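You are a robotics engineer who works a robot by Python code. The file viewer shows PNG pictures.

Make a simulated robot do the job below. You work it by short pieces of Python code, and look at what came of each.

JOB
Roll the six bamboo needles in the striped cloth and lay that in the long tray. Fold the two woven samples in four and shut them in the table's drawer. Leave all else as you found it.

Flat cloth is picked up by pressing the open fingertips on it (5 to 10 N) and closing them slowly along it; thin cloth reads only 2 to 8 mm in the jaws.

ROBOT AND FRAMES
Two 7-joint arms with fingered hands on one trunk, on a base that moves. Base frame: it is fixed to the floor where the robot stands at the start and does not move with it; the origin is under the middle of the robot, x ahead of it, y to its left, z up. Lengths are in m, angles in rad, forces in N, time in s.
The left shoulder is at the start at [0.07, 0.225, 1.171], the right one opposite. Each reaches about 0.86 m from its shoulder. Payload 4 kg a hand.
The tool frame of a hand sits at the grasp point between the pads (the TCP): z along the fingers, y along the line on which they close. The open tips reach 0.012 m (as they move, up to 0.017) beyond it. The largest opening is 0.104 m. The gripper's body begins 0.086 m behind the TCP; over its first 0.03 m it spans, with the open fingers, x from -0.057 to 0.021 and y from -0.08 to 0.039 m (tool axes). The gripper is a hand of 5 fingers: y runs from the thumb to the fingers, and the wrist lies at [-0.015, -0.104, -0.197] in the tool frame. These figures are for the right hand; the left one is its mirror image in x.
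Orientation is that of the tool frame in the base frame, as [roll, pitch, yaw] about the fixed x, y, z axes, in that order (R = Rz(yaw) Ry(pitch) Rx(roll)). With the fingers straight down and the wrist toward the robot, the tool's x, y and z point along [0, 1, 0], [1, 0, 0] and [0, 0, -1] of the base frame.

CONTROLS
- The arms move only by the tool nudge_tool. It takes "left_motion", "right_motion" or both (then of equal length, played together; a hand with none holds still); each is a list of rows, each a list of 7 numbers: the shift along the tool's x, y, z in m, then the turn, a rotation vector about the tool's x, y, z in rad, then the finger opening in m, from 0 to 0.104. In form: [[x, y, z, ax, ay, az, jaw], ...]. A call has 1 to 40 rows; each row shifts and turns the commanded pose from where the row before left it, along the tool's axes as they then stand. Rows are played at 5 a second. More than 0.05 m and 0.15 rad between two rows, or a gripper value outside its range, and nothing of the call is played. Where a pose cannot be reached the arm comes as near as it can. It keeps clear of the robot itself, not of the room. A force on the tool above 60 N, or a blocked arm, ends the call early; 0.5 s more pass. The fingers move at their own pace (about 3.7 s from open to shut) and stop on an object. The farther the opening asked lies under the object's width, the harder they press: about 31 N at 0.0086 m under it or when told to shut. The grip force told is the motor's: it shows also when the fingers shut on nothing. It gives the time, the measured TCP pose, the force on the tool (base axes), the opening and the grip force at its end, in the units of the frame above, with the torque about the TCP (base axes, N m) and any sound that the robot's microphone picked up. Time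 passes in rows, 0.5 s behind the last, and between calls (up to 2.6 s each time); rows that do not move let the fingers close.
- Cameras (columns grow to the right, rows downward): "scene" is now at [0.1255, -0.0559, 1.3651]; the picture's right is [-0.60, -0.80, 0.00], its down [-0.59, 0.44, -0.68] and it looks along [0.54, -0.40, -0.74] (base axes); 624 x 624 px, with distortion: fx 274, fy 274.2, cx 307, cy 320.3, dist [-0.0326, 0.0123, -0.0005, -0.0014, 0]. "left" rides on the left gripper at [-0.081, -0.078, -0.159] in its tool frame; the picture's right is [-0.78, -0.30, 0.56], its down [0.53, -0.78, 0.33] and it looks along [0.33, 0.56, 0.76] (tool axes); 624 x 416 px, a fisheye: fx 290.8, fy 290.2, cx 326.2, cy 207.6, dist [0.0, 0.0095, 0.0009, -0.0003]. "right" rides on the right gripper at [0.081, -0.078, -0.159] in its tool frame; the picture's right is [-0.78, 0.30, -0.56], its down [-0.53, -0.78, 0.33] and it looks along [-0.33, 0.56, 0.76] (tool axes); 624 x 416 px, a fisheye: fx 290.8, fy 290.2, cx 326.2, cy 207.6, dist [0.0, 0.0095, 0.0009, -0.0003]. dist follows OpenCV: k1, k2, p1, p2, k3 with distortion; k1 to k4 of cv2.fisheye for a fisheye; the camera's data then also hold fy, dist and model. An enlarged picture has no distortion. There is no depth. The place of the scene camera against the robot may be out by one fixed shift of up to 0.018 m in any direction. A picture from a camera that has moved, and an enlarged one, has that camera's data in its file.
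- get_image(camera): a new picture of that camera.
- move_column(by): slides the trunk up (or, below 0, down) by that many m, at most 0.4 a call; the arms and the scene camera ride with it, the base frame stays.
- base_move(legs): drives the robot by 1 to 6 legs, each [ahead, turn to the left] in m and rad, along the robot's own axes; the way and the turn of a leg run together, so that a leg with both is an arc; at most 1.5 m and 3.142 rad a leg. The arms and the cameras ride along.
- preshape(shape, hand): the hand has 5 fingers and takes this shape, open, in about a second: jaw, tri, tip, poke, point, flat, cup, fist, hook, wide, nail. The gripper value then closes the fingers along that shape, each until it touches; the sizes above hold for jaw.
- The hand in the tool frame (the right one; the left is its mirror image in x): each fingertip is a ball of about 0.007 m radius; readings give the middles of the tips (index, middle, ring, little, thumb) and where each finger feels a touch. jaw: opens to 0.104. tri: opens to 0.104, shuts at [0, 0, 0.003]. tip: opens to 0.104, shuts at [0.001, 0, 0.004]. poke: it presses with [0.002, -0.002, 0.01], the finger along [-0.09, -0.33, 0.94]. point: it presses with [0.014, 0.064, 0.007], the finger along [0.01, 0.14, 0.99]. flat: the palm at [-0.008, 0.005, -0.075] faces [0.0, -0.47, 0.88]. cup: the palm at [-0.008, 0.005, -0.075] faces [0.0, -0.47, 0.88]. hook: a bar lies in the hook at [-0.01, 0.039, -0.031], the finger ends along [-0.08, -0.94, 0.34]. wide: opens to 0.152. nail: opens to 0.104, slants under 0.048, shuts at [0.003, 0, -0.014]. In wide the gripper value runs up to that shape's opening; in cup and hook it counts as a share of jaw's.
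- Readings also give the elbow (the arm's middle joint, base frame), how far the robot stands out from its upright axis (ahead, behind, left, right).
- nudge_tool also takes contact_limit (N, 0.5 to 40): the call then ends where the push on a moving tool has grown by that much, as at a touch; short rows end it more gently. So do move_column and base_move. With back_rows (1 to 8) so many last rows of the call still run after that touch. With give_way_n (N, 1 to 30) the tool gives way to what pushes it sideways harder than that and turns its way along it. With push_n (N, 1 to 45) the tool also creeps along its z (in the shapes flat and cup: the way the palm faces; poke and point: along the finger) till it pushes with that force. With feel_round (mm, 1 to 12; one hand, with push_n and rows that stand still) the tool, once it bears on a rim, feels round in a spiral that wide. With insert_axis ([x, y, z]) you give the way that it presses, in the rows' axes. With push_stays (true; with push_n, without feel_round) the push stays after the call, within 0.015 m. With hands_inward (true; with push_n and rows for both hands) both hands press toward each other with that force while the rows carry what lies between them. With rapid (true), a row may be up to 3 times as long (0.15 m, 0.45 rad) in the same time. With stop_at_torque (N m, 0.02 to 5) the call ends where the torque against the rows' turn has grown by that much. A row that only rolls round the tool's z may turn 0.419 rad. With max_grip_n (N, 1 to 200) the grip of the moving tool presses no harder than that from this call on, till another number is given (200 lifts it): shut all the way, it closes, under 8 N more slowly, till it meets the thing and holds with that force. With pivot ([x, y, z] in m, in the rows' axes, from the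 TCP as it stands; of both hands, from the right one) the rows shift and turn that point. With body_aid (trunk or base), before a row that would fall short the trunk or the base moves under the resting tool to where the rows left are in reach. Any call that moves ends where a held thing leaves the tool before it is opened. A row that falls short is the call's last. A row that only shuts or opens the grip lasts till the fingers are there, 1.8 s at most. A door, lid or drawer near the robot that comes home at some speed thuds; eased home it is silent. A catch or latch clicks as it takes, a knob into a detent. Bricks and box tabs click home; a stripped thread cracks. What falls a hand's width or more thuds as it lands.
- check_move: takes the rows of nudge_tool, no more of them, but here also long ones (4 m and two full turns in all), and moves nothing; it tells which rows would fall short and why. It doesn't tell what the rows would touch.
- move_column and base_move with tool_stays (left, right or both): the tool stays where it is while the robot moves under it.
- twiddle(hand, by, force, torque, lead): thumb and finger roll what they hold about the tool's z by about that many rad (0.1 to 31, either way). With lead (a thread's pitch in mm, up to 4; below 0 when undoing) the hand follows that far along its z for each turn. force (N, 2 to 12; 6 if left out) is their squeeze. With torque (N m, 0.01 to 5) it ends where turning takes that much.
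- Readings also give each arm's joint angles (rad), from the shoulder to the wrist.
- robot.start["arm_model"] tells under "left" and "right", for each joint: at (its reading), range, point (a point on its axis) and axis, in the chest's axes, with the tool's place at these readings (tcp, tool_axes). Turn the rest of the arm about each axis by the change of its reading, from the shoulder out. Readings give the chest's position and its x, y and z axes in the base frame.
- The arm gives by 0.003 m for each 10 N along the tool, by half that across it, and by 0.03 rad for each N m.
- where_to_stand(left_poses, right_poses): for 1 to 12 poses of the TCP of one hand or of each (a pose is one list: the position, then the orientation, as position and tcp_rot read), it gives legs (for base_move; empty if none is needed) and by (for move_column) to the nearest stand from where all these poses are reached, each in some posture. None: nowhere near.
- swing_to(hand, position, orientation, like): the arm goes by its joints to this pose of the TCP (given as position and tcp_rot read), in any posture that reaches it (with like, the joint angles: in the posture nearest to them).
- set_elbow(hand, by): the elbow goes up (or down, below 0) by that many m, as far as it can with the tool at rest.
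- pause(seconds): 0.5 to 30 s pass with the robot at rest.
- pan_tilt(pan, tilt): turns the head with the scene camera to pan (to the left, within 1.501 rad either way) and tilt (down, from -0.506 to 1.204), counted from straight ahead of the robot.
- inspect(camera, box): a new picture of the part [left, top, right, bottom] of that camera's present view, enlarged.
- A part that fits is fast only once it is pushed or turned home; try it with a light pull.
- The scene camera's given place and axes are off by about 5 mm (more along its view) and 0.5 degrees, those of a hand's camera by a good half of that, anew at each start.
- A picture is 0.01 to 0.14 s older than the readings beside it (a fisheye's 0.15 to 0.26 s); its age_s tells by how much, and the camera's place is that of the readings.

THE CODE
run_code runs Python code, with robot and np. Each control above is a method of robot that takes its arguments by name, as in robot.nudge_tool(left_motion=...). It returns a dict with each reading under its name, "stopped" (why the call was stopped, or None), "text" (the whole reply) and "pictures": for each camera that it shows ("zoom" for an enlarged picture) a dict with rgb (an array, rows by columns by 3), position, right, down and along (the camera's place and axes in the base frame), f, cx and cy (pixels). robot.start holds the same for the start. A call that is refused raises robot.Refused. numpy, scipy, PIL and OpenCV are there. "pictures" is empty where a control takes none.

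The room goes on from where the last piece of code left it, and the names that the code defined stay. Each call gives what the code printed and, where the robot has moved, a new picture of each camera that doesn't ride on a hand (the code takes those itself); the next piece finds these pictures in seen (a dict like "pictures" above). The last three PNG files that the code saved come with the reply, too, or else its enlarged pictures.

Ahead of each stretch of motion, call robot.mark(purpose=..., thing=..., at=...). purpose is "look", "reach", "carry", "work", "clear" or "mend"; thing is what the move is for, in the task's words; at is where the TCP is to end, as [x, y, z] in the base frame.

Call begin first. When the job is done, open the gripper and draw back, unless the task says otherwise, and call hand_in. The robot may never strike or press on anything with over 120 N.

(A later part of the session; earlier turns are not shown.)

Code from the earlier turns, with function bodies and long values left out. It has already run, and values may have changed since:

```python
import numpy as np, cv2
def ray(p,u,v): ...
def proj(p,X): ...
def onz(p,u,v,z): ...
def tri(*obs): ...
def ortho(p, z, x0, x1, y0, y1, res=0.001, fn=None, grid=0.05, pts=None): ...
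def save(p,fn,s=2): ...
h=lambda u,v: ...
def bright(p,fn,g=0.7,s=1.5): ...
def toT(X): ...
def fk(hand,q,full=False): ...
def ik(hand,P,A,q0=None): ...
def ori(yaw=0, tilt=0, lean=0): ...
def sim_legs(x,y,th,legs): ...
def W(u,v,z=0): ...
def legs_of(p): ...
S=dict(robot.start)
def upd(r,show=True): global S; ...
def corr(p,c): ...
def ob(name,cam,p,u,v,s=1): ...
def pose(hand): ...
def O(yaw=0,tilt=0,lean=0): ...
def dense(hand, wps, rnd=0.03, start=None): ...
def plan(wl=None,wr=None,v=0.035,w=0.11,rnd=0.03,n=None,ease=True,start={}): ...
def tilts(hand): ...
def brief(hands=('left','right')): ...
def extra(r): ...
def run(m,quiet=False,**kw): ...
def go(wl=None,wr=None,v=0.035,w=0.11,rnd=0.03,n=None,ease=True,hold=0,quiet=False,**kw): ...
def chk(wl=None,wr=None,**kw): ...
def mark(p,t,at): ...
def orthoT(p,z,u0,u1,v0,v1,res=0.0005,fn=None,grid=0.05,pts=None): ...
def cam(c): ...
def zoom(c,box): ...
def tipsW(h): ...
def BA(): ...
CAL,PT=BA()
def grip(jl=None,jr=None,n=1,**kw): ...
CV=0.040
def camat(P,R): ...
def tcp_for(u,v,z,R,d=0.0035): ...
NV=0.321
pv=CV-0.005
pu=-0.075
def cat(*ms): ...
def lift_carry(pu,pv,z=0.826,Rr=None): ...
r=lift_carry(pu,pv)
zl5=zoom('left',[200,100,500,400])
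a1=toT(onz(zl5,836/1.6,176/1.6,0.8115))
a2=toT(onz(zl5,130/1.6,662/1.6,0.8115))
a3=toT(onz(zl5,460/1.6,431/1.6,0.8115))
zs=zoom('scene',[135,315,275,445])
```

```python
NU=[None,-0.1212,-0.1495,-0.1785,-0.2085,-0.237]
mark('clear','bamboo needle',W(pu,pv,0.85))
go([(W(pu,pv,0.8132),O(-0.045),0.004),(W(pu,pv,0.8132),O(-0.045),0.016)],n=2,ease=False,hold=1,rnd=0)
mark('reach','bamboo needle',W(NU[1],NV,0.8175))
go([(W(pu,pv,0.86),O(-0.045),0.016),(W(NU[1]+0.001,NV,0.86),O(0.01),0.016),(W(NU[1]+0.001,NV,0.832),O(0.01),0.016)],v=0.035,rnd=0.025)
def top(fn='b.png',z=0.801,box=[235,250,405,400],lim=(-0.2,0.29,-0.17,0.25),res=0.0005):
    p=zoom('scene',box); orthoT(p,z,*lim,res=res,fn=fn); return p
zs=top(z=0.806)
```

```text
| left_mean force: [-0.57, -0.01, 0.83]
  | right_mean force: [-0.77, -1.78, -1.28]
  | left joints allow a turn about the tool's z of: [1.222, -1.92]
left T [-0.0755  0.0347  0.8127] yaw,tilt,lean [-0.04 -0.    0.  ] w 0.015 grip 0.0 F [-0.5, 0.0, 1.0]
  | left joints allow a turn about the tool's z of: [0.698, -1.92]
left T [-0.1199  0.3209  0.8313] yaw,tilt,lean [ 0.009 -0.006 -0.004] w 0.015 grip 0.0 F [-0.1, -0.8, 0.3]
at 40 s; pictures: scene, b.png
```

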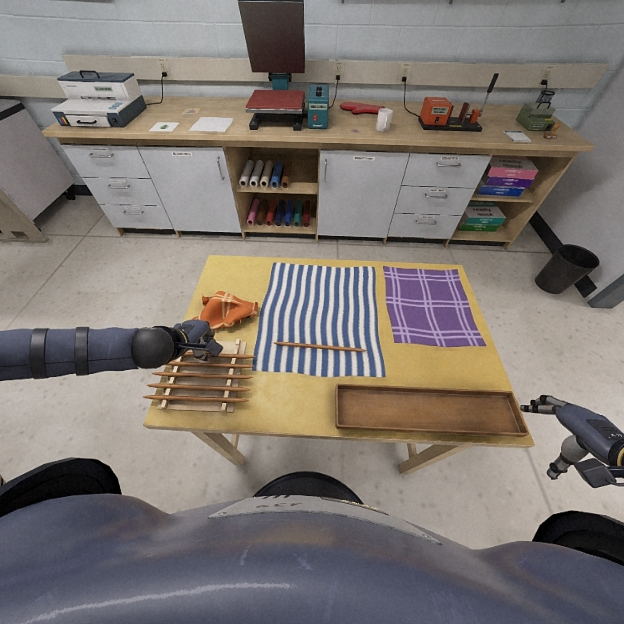

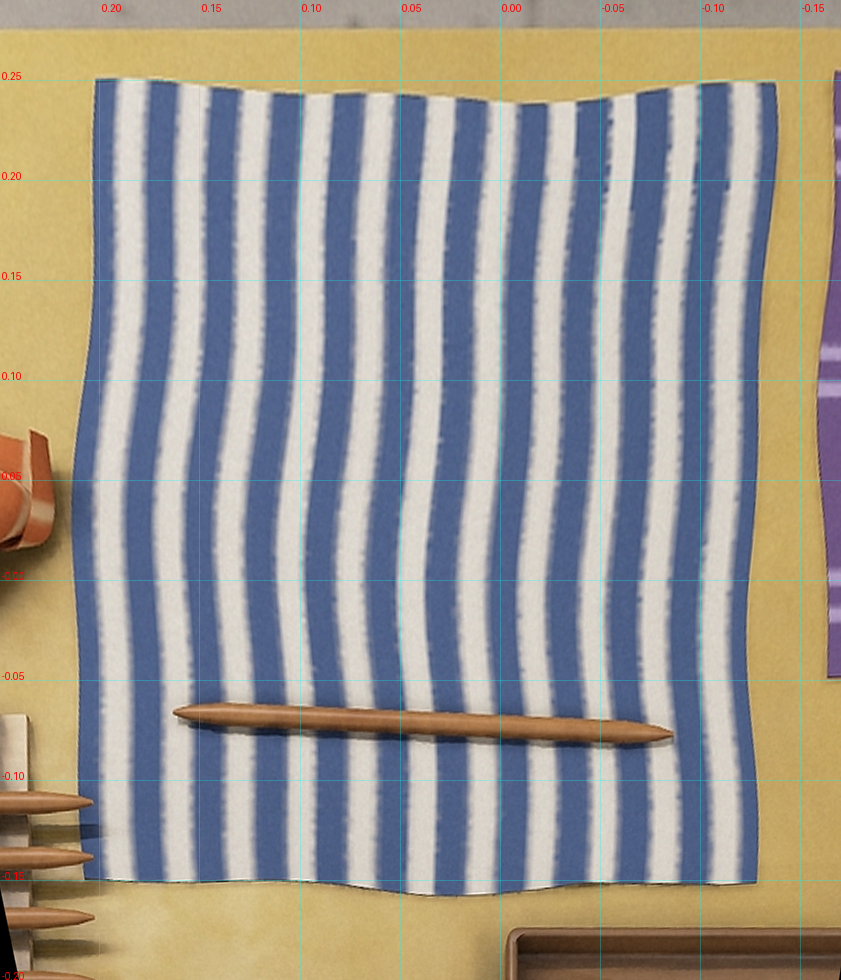

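```python
def needles_u(p,z=0.8185,v0=0.268,v1=0.285,u0=-0.26,u1=-0.08):
    I=np.array(orthoT(p,z,u0,u1,v0,v1,res=0.0002,grid=0)).astype(float); m=I.mean(1)
    sat=(m[:,0]-m[:,2])/(m[:,0]+1); rg=m[:,1]/(m[:,0]+1); mask=(sat>0.42)&(rg<0.74)
    us=u1-np.arange(len(mask))*0.0002; out=[]; i=0
    while i<len(mask):
        if mask[i]:
            j=i
            while j<len(mask) and mask[j]: j+=1
            if (j-i)*0.0002>0.006: out.append((round((us[i]+us[j-1])/2,4),round((j-i)*0.0002,4)))
            i=j
        else: i+=1
    return out
qq=corr(camat(W(-0.0962,0.3214,0.8175),O(-0.002,0,-0.002)),CAL['left']); print('ref',toT(onz(qq,600/1.6,402/1.6,0.8185)))
zl5=zoom('left',[250,130,470,380]); print(needles_u(zl5)); save(zl5,'a.png',1.4)
```

```text
ref [-0.094   0.286   0.8185]
[(np.float64(-0.1206), 0.0062), (np.float64(-0.1484), 0.0062)]
at 40 s; pictures: a.png
```

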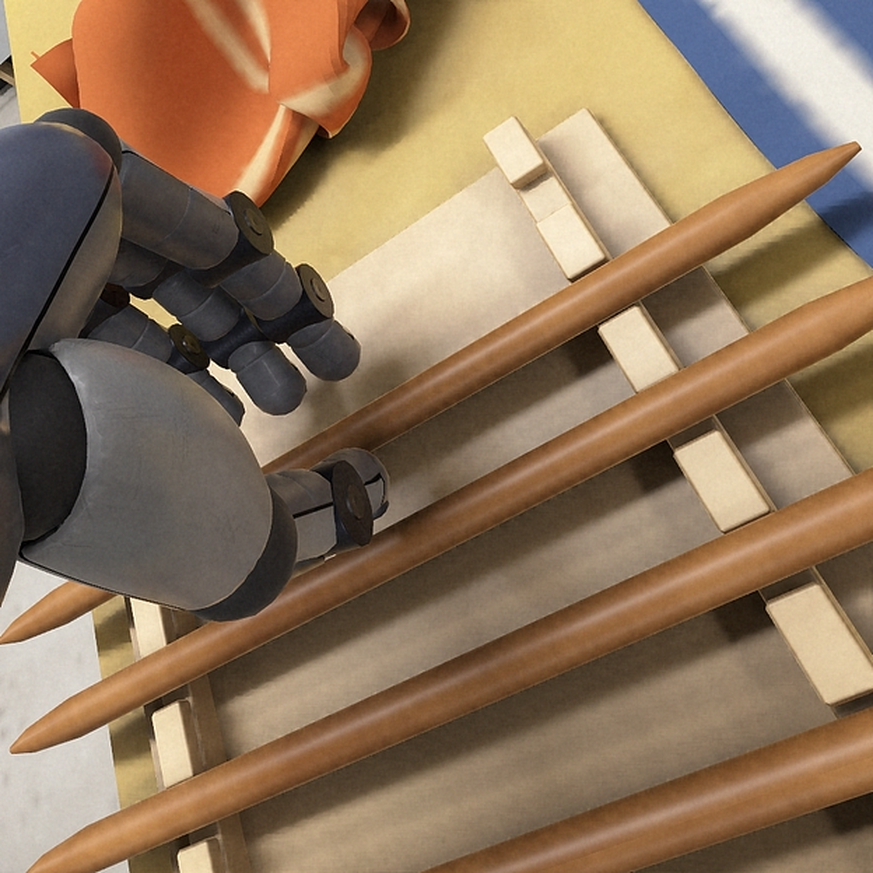

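```python
def pick(u):
    go([(W(u+0.0008,NV,0.8172),O(0.01),0.016)],v=0.005,ease=False,contact_limit=6,quiet=True)
    r=run({'left_motion':[[0,-0.001,0,0,0,0,0.010],[0,-0.0008,0,0,0,0,0.005],[0,0,0,0,0,0,0.0]]},max_grip_n=10)
    t=r.get('left_touch'); return r
r=pick(-0.121); print(r.get('left_touch'))
def put(pu,z=0.8205,tl=0.25):
    mark('carry','bamboo needle',W(pu,pv,z))
    r=lift_carry(pu,pv,z,O(0,tl))
    return r
pv=0.036
r=put(-0.0585)
zl5=zoom('left',[200,100,500,400]); save(zl5,'a.png',1.6)
```

```text
| left_touch: [[-0.0058, 0.0038, 0.0019], [0.0108, 0.0047, 0.0008], [0.0275, 0.0046, -0.0004], -, [-0.0015, -0.0033, 0.0016]]
  | left joints allow a turn about the tool's z of: [0.873, -1.92]
left T [-0.1213  0.3212  0.8173] yaw,tilt,lean [0.009 0.006 0.004] w 0.008 grip 9.7 F [-0.3, -0.1, 0.8]
[[-0.0058, 0.0038, 0.0019], [0.0108, 0.0047, 0.0008], [0.0275, 0.0046, -0.0004], None, [-0.0015, -0.0033, 0.0016]]
  | left_touch: [[-0.0062, 0.0041, 0.0025], [0.0098, 0.0043, 0.0016], [0.0272, 0.0033, -0.0008], -, [-0.0013, -0.0032, 0.0004]]
  | left joints allow a turn about the tool's z of: [2.269, -1.571]
left T [-0.0589  0.0355  0.8205] yaw,tilt,lean [ 0.004  0.247 -0.002] w 0.008 grip 9.9 F [-0.3, -1.1, -1.1]
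at 46 s; pictures: scene, a.png
```

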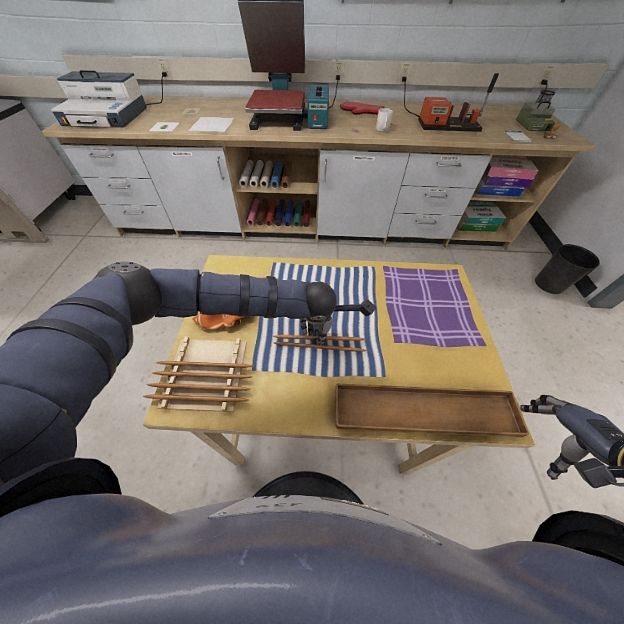

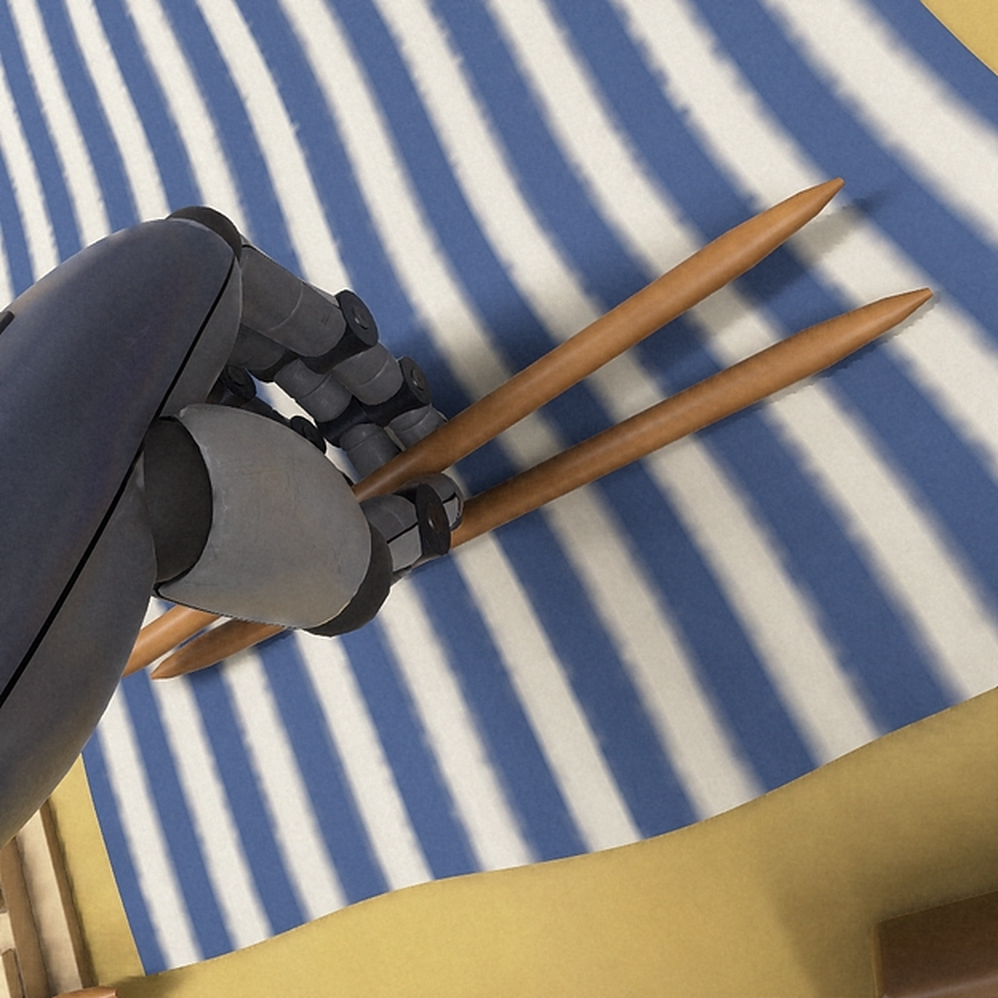

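```python
def release_next(un,yaw=0.0):
    P,R=pose('left'); t=toT(P); tl=tilts('left')[1]
    mark('clear','bamboo needle',W(t[0],t[1],0.85))
    go([(P,O(yaw,tl),0.016)],n=1,ease=False,hold=2,rnd=0,quiet=True)
    if un is None: return
    mark('reach','bamboo needle',W(un,NV,0.8175))
    go([(W(t[0],t[1],0.858),O(0,tl*0.7),0.016),(W(un+0.0008,NV,0.858),O(0.01),0.016),(W(un+0.0008,NV,0.832),O(0.01),0.016)],v=0.035,rnd=0.025)
release_next(NU[2],-0.01)
zs=top(z=0.806)
zl5=zoom('left',[250,130,470,380]); print(needles_u(zl5)); save(zl5,'a.png',1.2)
```

```text
| left joints allow a turn about the tool's z of: [0.698, -1.745]
left T [-0.1492  0.3212  0.833 ] yaw,tilt,lean [0.011 0.002 0.003] w 0.0157 grip 0.1 F [0.0, -1.3, 0.1]
[(np.float64(-0.1477), 0.0064)]
at 50 s; pictures: scene, b.png, a.png
```

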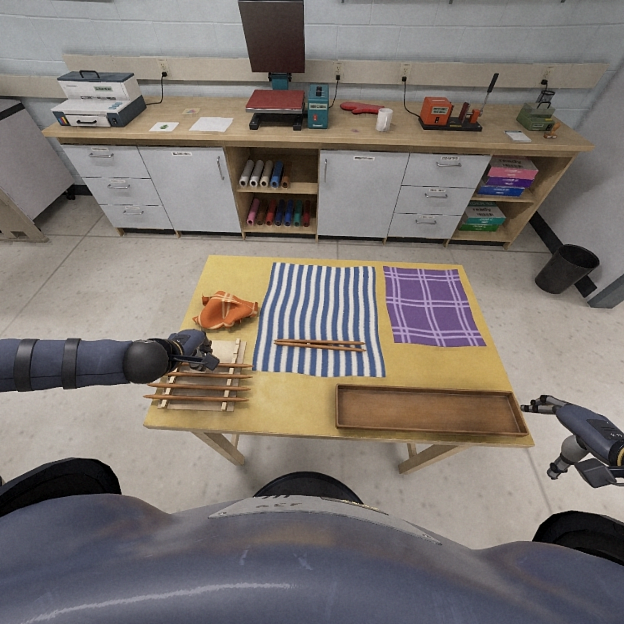

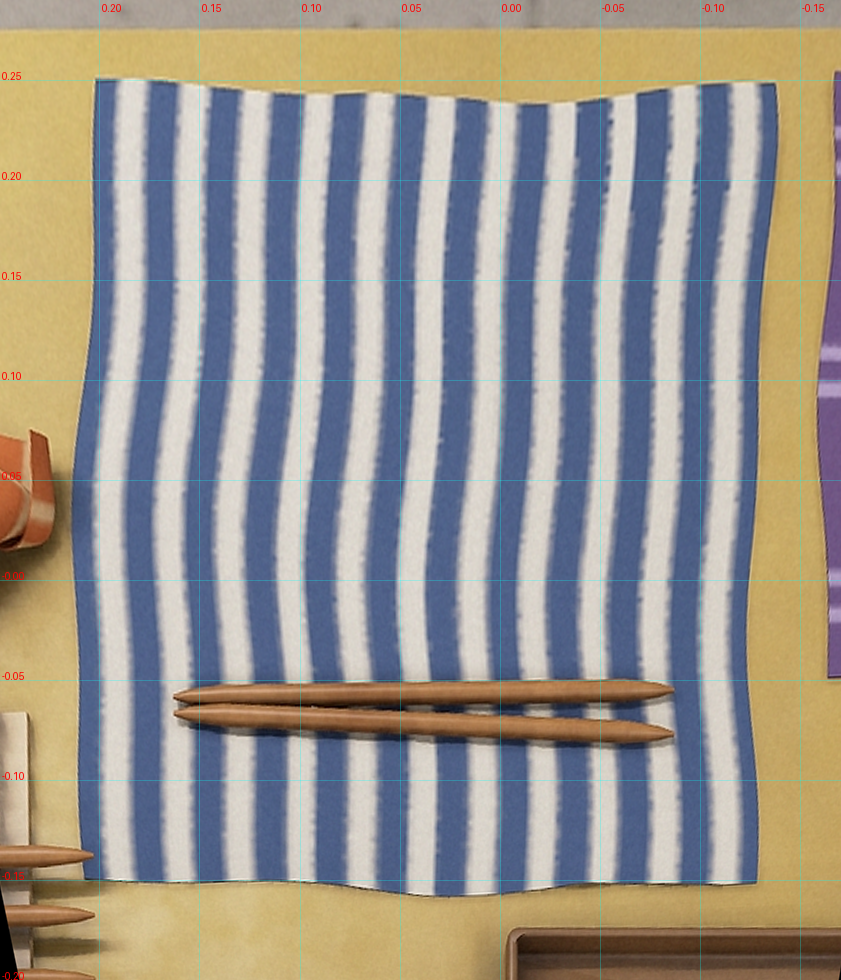

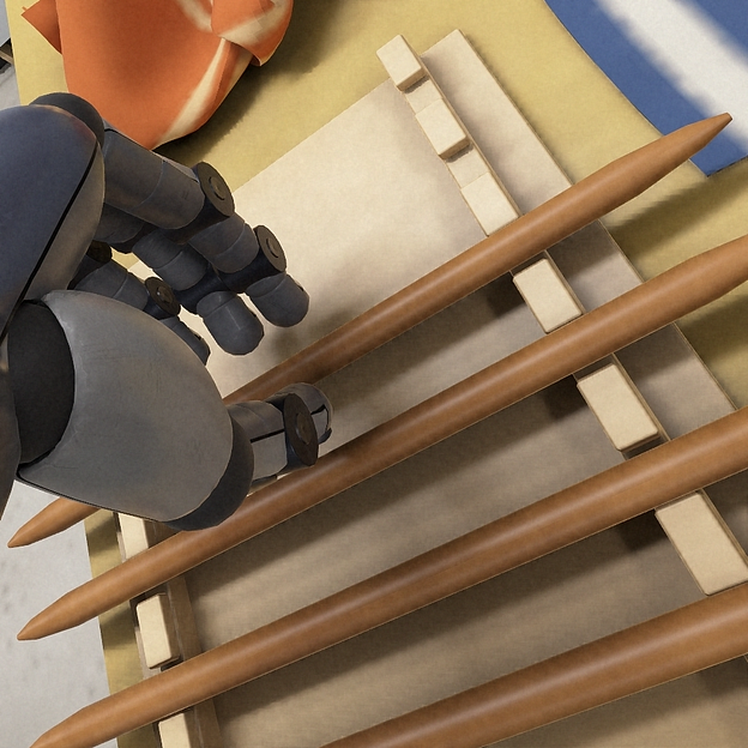

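```python
def cycle(u,pu,un):
    r=pick(u)
    t=r.get('left_touch')
    if not t or t[4] is None or t[4][2]>0.003: print('check grip'); return False
    r=put(pu)
    if r['stopped']: return False
    release_next(un,-0.018); return True
ok=cycle(-0.1485,-0.046,-0.178)
if ok:
    zl5=zoom('left',[250,130,470,380]); print(needles_u(zl5))
    ok=cycle(-0.178,-0.0335,-0.208)
zs=top(z=0.806)
zl5=zoom('left',[250,130,470,380]); print(needles_u(zl5)); save(zl5,'a.png',1.2)
```

```text
| left_touch: [-, -, -, [0.0427, 0.0054, -0.0088], -]
  | left joints allow a turn about the tool's z of: [0.873, -1.92]
left T [-0.1492  0.3205  0.8175] yaw,tilt,lean [0.011 0.    0.005] w 0.0073 grip 9.9 F [0.5, 0.5, 0.3]
check grip
[(np.float64(-0.127), 0.0078), (np.float64(-0.1742), 0.0066)]
at 53 s; pictures: scene, b.png, a.png
```

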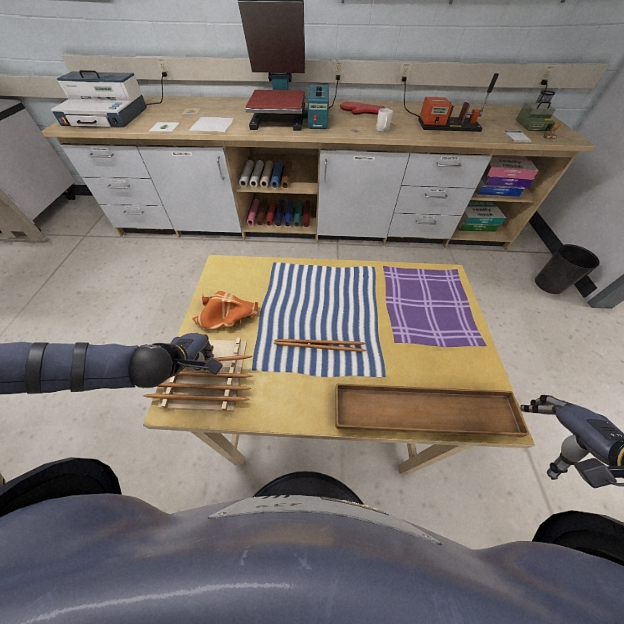

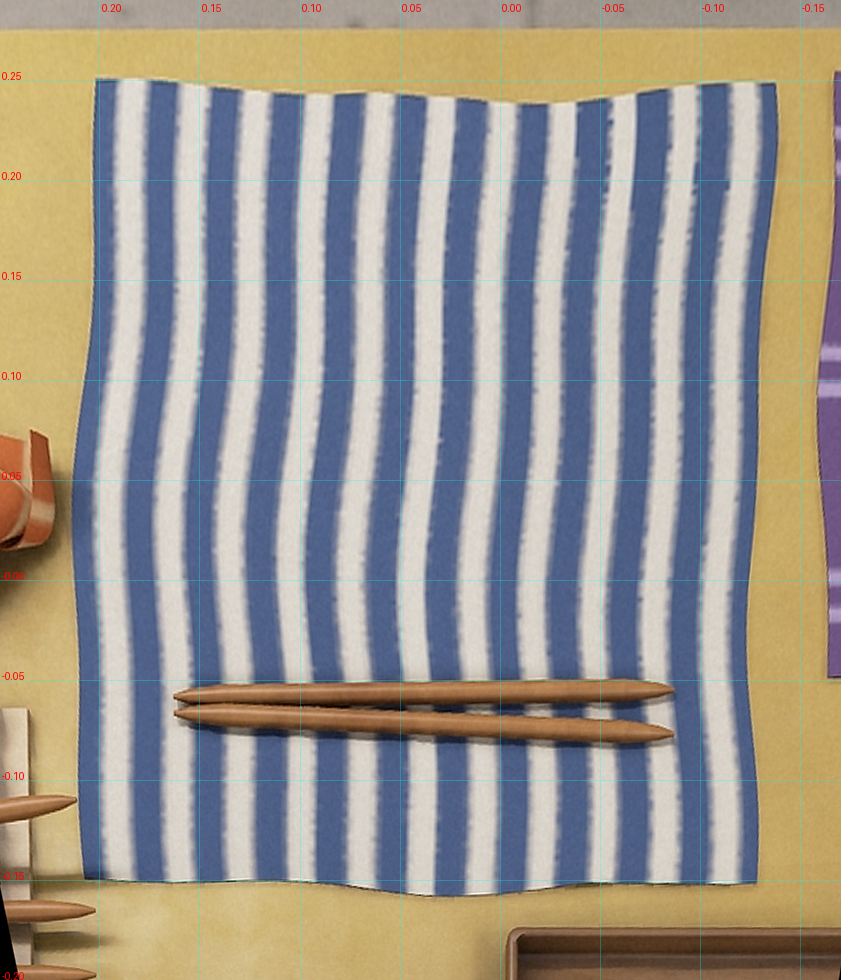

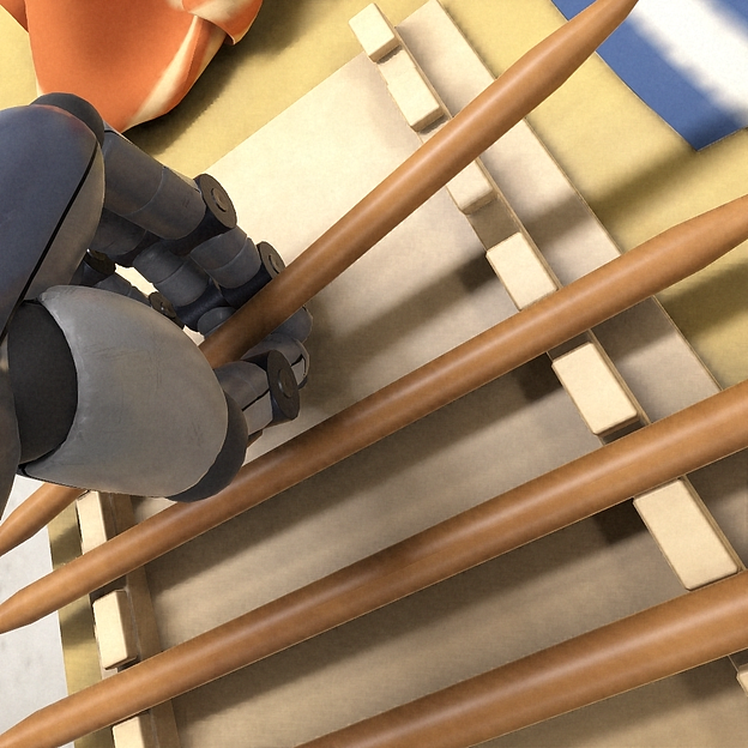

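```python
pl5=cam('left'); save(pl5,'l.png'); zs=zoom('scene',[135,315,275,445]); save(zs,'b.png',2); print(S['left_fingertips'])
```

```text
[[-0.0057, 0.0079, 0.0029], [0.0113, 0.008, 0.0018], [0.0279, 0.0101, -0.001], [0.0436, 0.0088, -0.0122], [0.0, -0.0017, 0.0001]]
at 53 s; pictures: l.png, b.png
```

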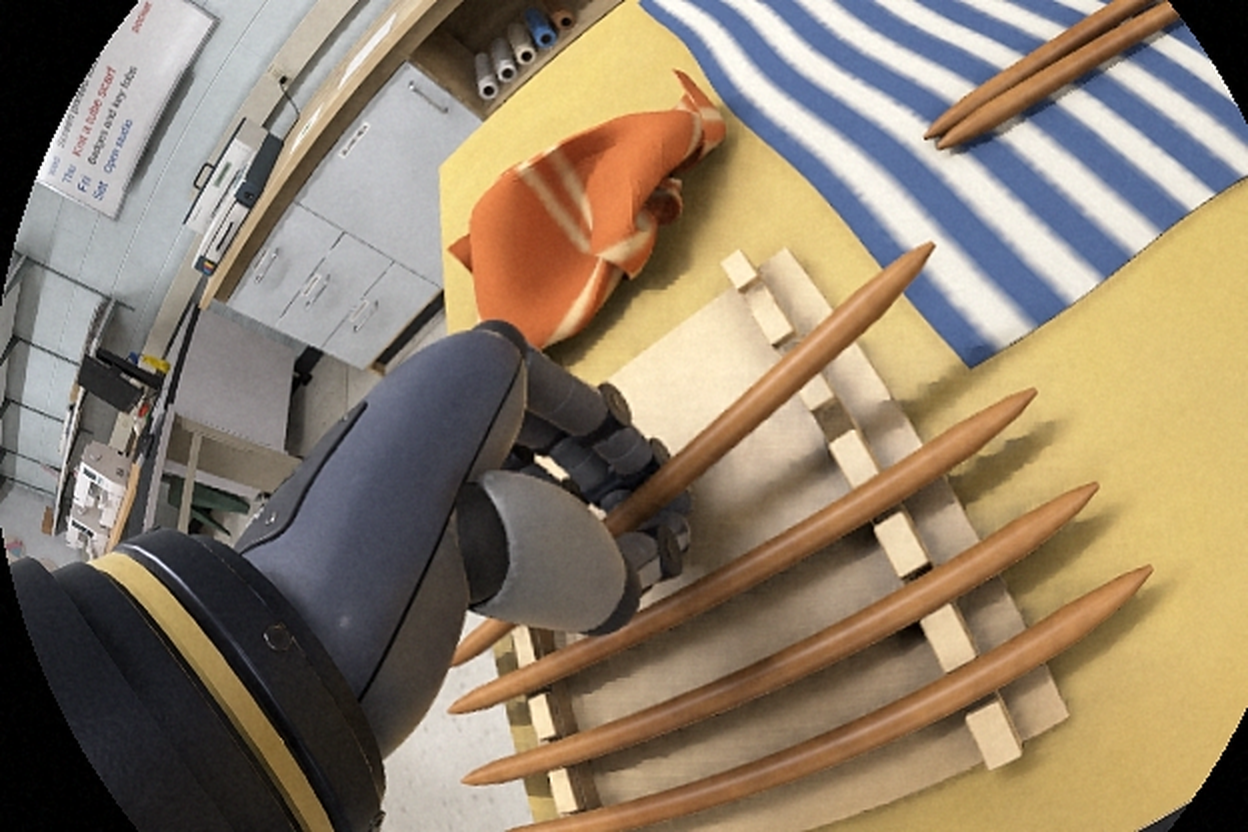

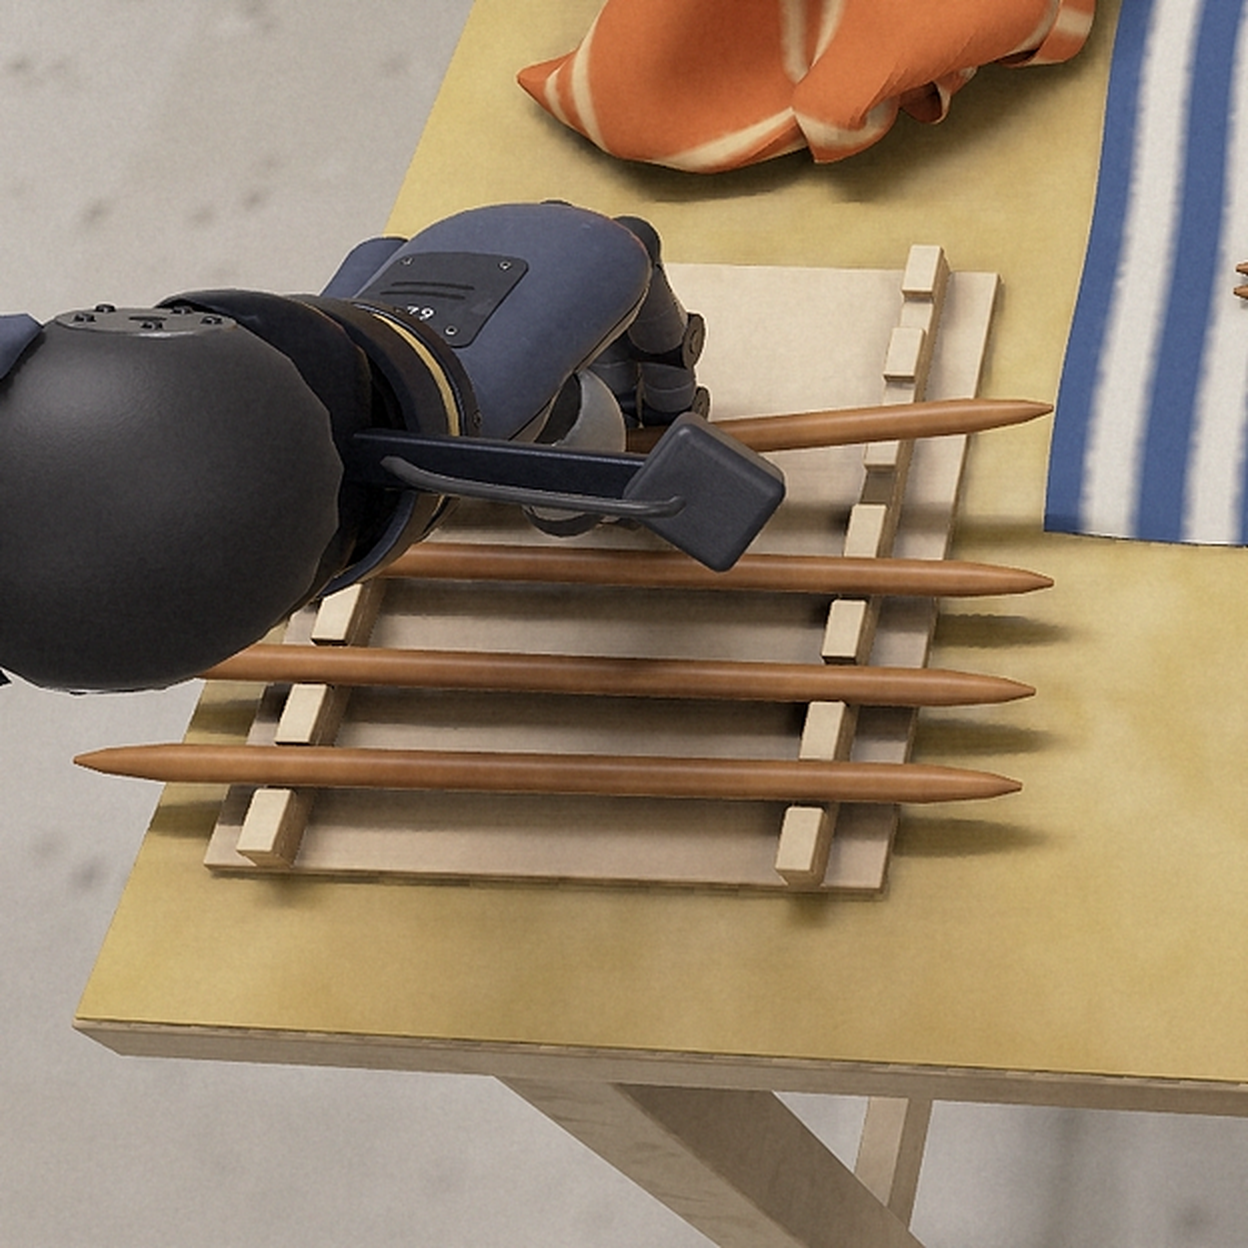

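```python
mark('mend','bamboo needle',W(-0.146,NV,0.818))
go([(W(-0.1475,NV,0.8178),O(0.0),0.008),(W(-0.1465,NV,0.818),O(0.0),0.016)],n=3,ease=False,hold=1,rnd=0)
zl5=zoom('left',[250,130,470,380]); print(needles_u(zl5)); save(zl5,'a.png',1.4)
```

```text
| left joints allow a turn about the tool's z of: [0.873, -1.92]
left T [-0.146   0.3217  0.8176] yaw,tilt,lean [ 0.002 -0.    -0.003] w 0.0164 grip 0.0 F [-0.7, 0.1, -0.5]
[(np.float64(-0.1373), 0.0068), (np.float64(-0.1744), 0.0066)]
at 54 s; pictures: scene, a.png
```

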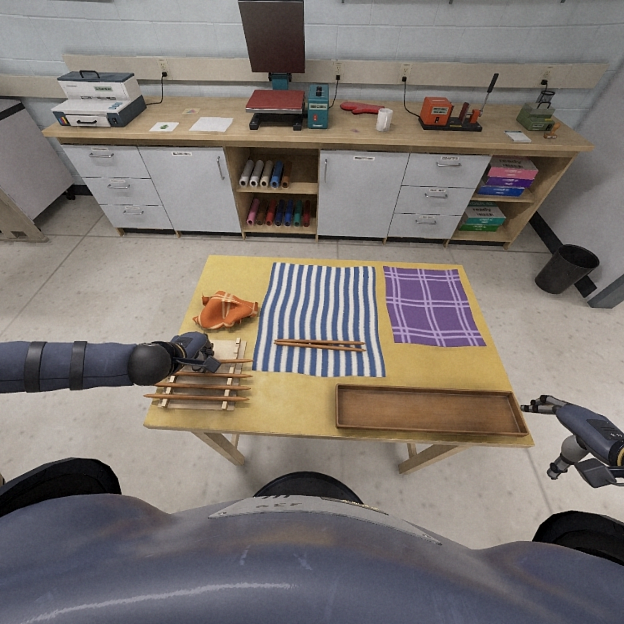

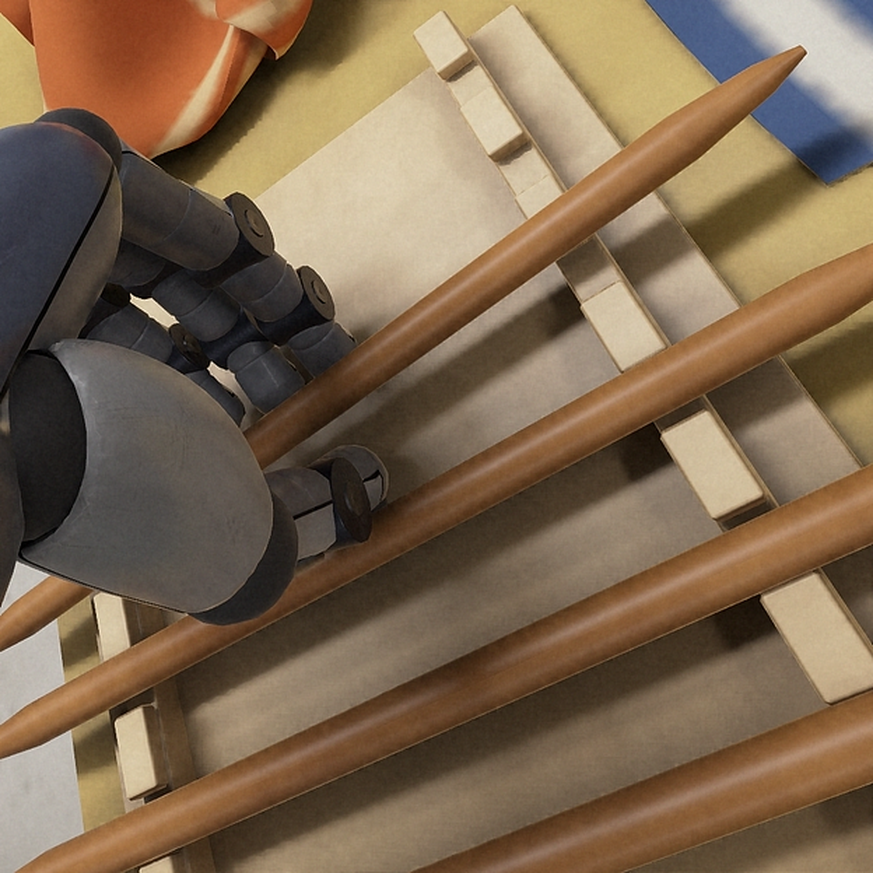

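```python
go([(W(-0.146,NV,0.8187),O(0.0),0.011),(W(-0.146,NV,0.8187),O(0.0),0.007)],n=2,ease=False,rnd=0,max_grip_n=5,quiet=True)
grip(0.0)
print(S['left_fingertips'])
zl5=zoom('left',[250,130,470,380]); print(needles_u(zl5)); save(zl5,'a.png',1.4)
```

```text
| left_mean force: [0.14, -0.37, 0.45]
  | right_mean force: [0.29, -0.02, -0.76]
  | left joints allow a turn about the tool's z of: [0.873, -1.92]
left T [-0.1459  0.3207  0.8185] yaw,tilt,lean [-0.    -0.    -0.003] w 0.007 grip 0.0 F [0.1, -0.4, 0.4]
[[-0.0055, 0.0069, 0.0032], [0.0105, 0.0096, 0.0026], [0.0276, 0.0048, -0.0003], [0.0425, 0.0069, -0.0122], [-0.0003, -0.0077, 0.001]]
[(np.float64(-0.1305), 0.0072)]
at 56 s; pictures: scene, a.png
```

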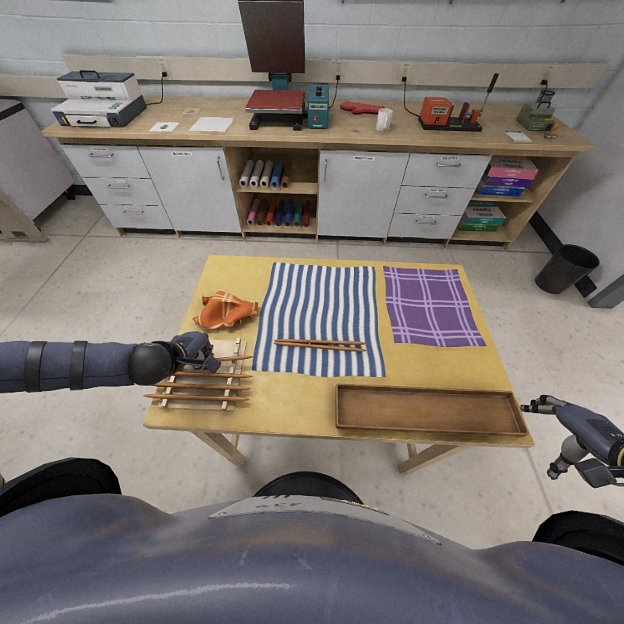

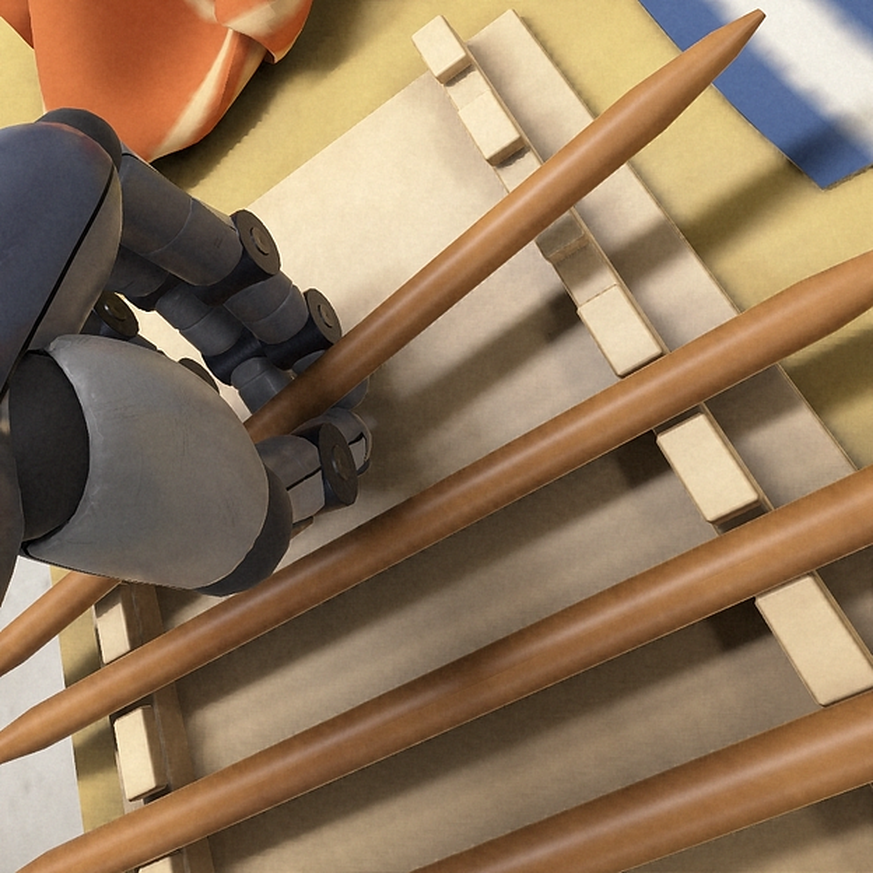

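```python
go([(W(-0.146,NV,0.8195),O(0.0),0.018)],n=2,ease=False,hold=1,rnd=0)
pl5=cam('left'); save(pl5,'l.png'); zs=zoom('scene',[135,315,275,445]); save(zs,'b.png',2)
zl5=zoom('left',[250,130,470,380]); save(zl5,'a.png',1.4)
```

```text
| left joints allow a turn about the tool's z of: [0.873, -1.92]
left T [-0.1458  0.3207  0.8206] yaw,tilt,lean [-0.    -0.     0.003] w 0.0161 grip 0.0 F [-0.6, 0.6, -0.1]
at 57 s; pictures: scene, l.png, b.png, a.png
```

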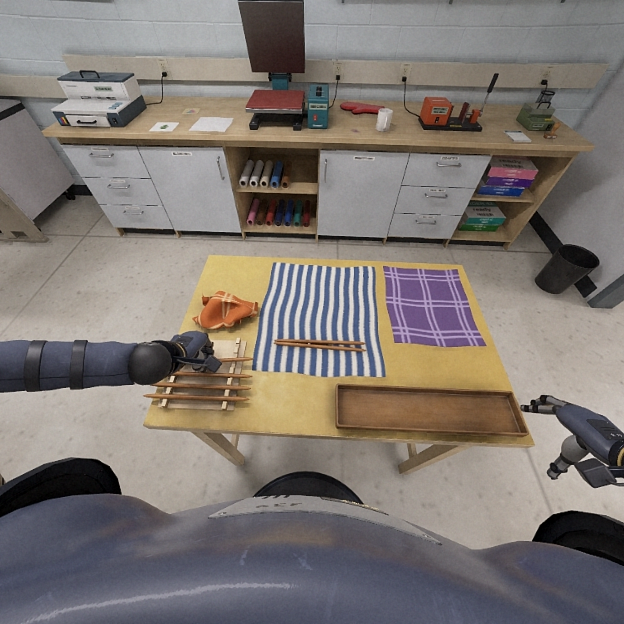

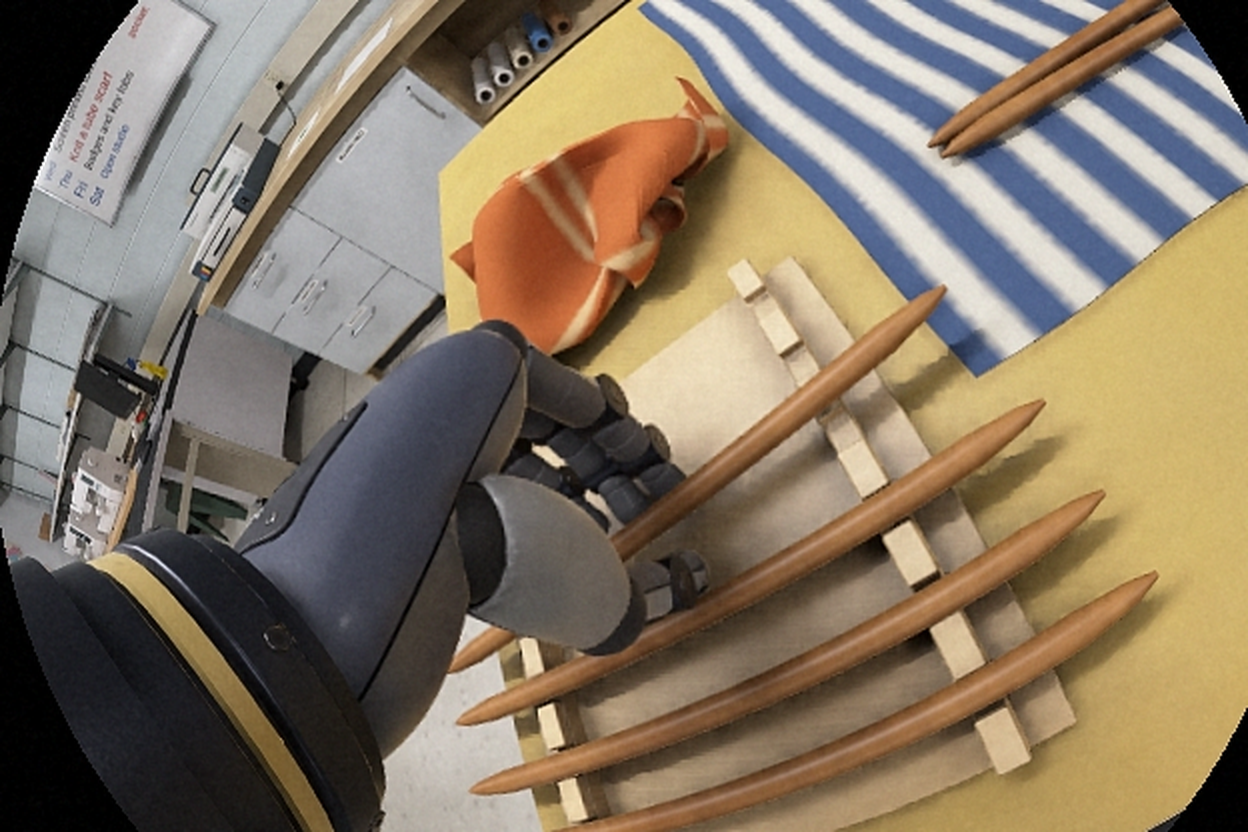

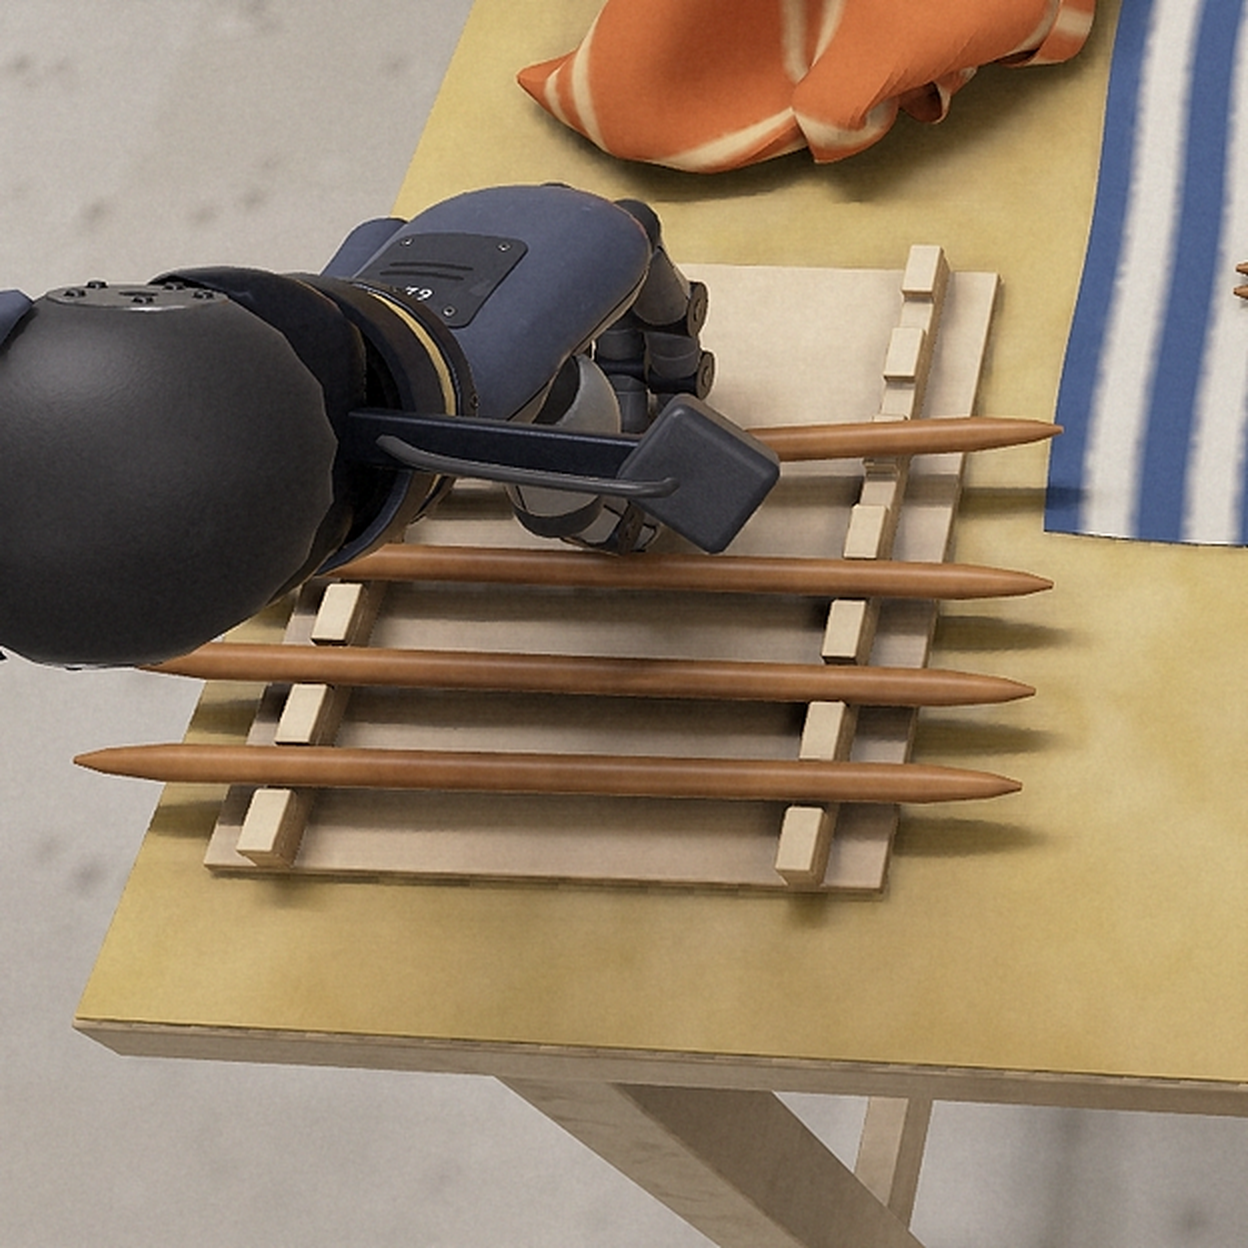

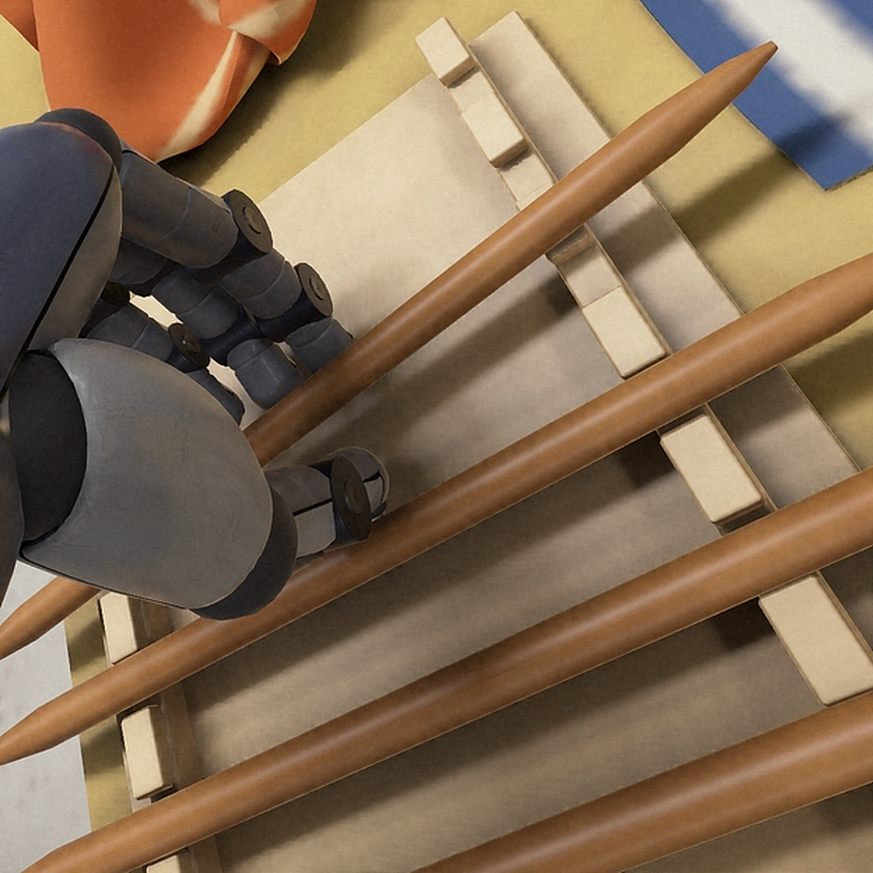

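```python
print('tip',toT(tri((zl5,776/1.4,44/1.4),(zs,1063/2,430/2))[0]),'ref tip',toT(tri((pl5,1045/2,402/2),(zs,1053/2,584/2))[0]))
for z in (0.8185,0.8215,0.8245): print(z,toT(onz(zl5,330/1.4,392/1.4,z)),toT(onz(zl5,560/1.4,216/1.4,z)),toT(onz(zl5,50/1.4,607/1.4,z)))
print('ref',toT(onz(zl5,420/1.4,520/1.4,0.8185)),toT(onz(zl5,60/1.4,718/1.4,0.8185)))
```

```text
tip [-0.1259  0.2034  0.8234] ref tip [-0.1714  0.1996  0.8181]
0.8185 [-0.137   0.3193  0.8185] [-0.1299  0.2541  0.8185] [-0.1482  0.4193  0.8185]
0.8215 [-0.1385  0.3179  0.8215] [-0.1315  0.2539  0.8215] [-0.1495  0.416   0.8215]
0.8245 [-0.14    0.3164  0.8245] [-0.1331  0.2536  0.8245] [-0.1508  0.4127  0.8245]
ref [-0.1726  0.3097  0.8185] [-0.1751  0.4206  0.8185]
at 57 s; pictures: none, as the robot has not moved
```

```python
Rg=O(0.055,0,-0.035)
go([(W(-0.1415,NV,0.8215),Rg,0.014),(W(-0.1415,NV,0.8215),Rg,0.009)],n=2,ease=False,rnd=0,max_grip_n=5,quiet=True)
grip(0.0,n=2)
print(S['left_fingertips'])
zl5=zoom('left',[250,130,470,380]); save(zl5,'a.png',1.4)
```

```text
| left_mean force: [-0.89, 0.33, 0.31]
  | left_touch: [-, -, [0.0281, 0.002, -0.0047], [0.0415, 0.0013, -0.0088], -]
  | right_mean force: [0.39, -0.06, -0.74]
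  | left joints allow a turn about the tool's z of: [0.873, -1.92]
left T [-0.1412  0.3212  0.8209] yaw,tilt,lean [ 0.053 -0.002 -0.038] w 0.0 grip 5.1 F [-0.5, 0.4, 0.3]
[[-0.0061, 0.0061, 0.0031], [0.0106, 0.0058, 0.0028], [0.0261, 0.0053, 0.0005], [0.0433, 0.0051, -0.0116], [-0.0002, -0.004, 0.0012]]
at 59 s; pictures: scene, a.png
```

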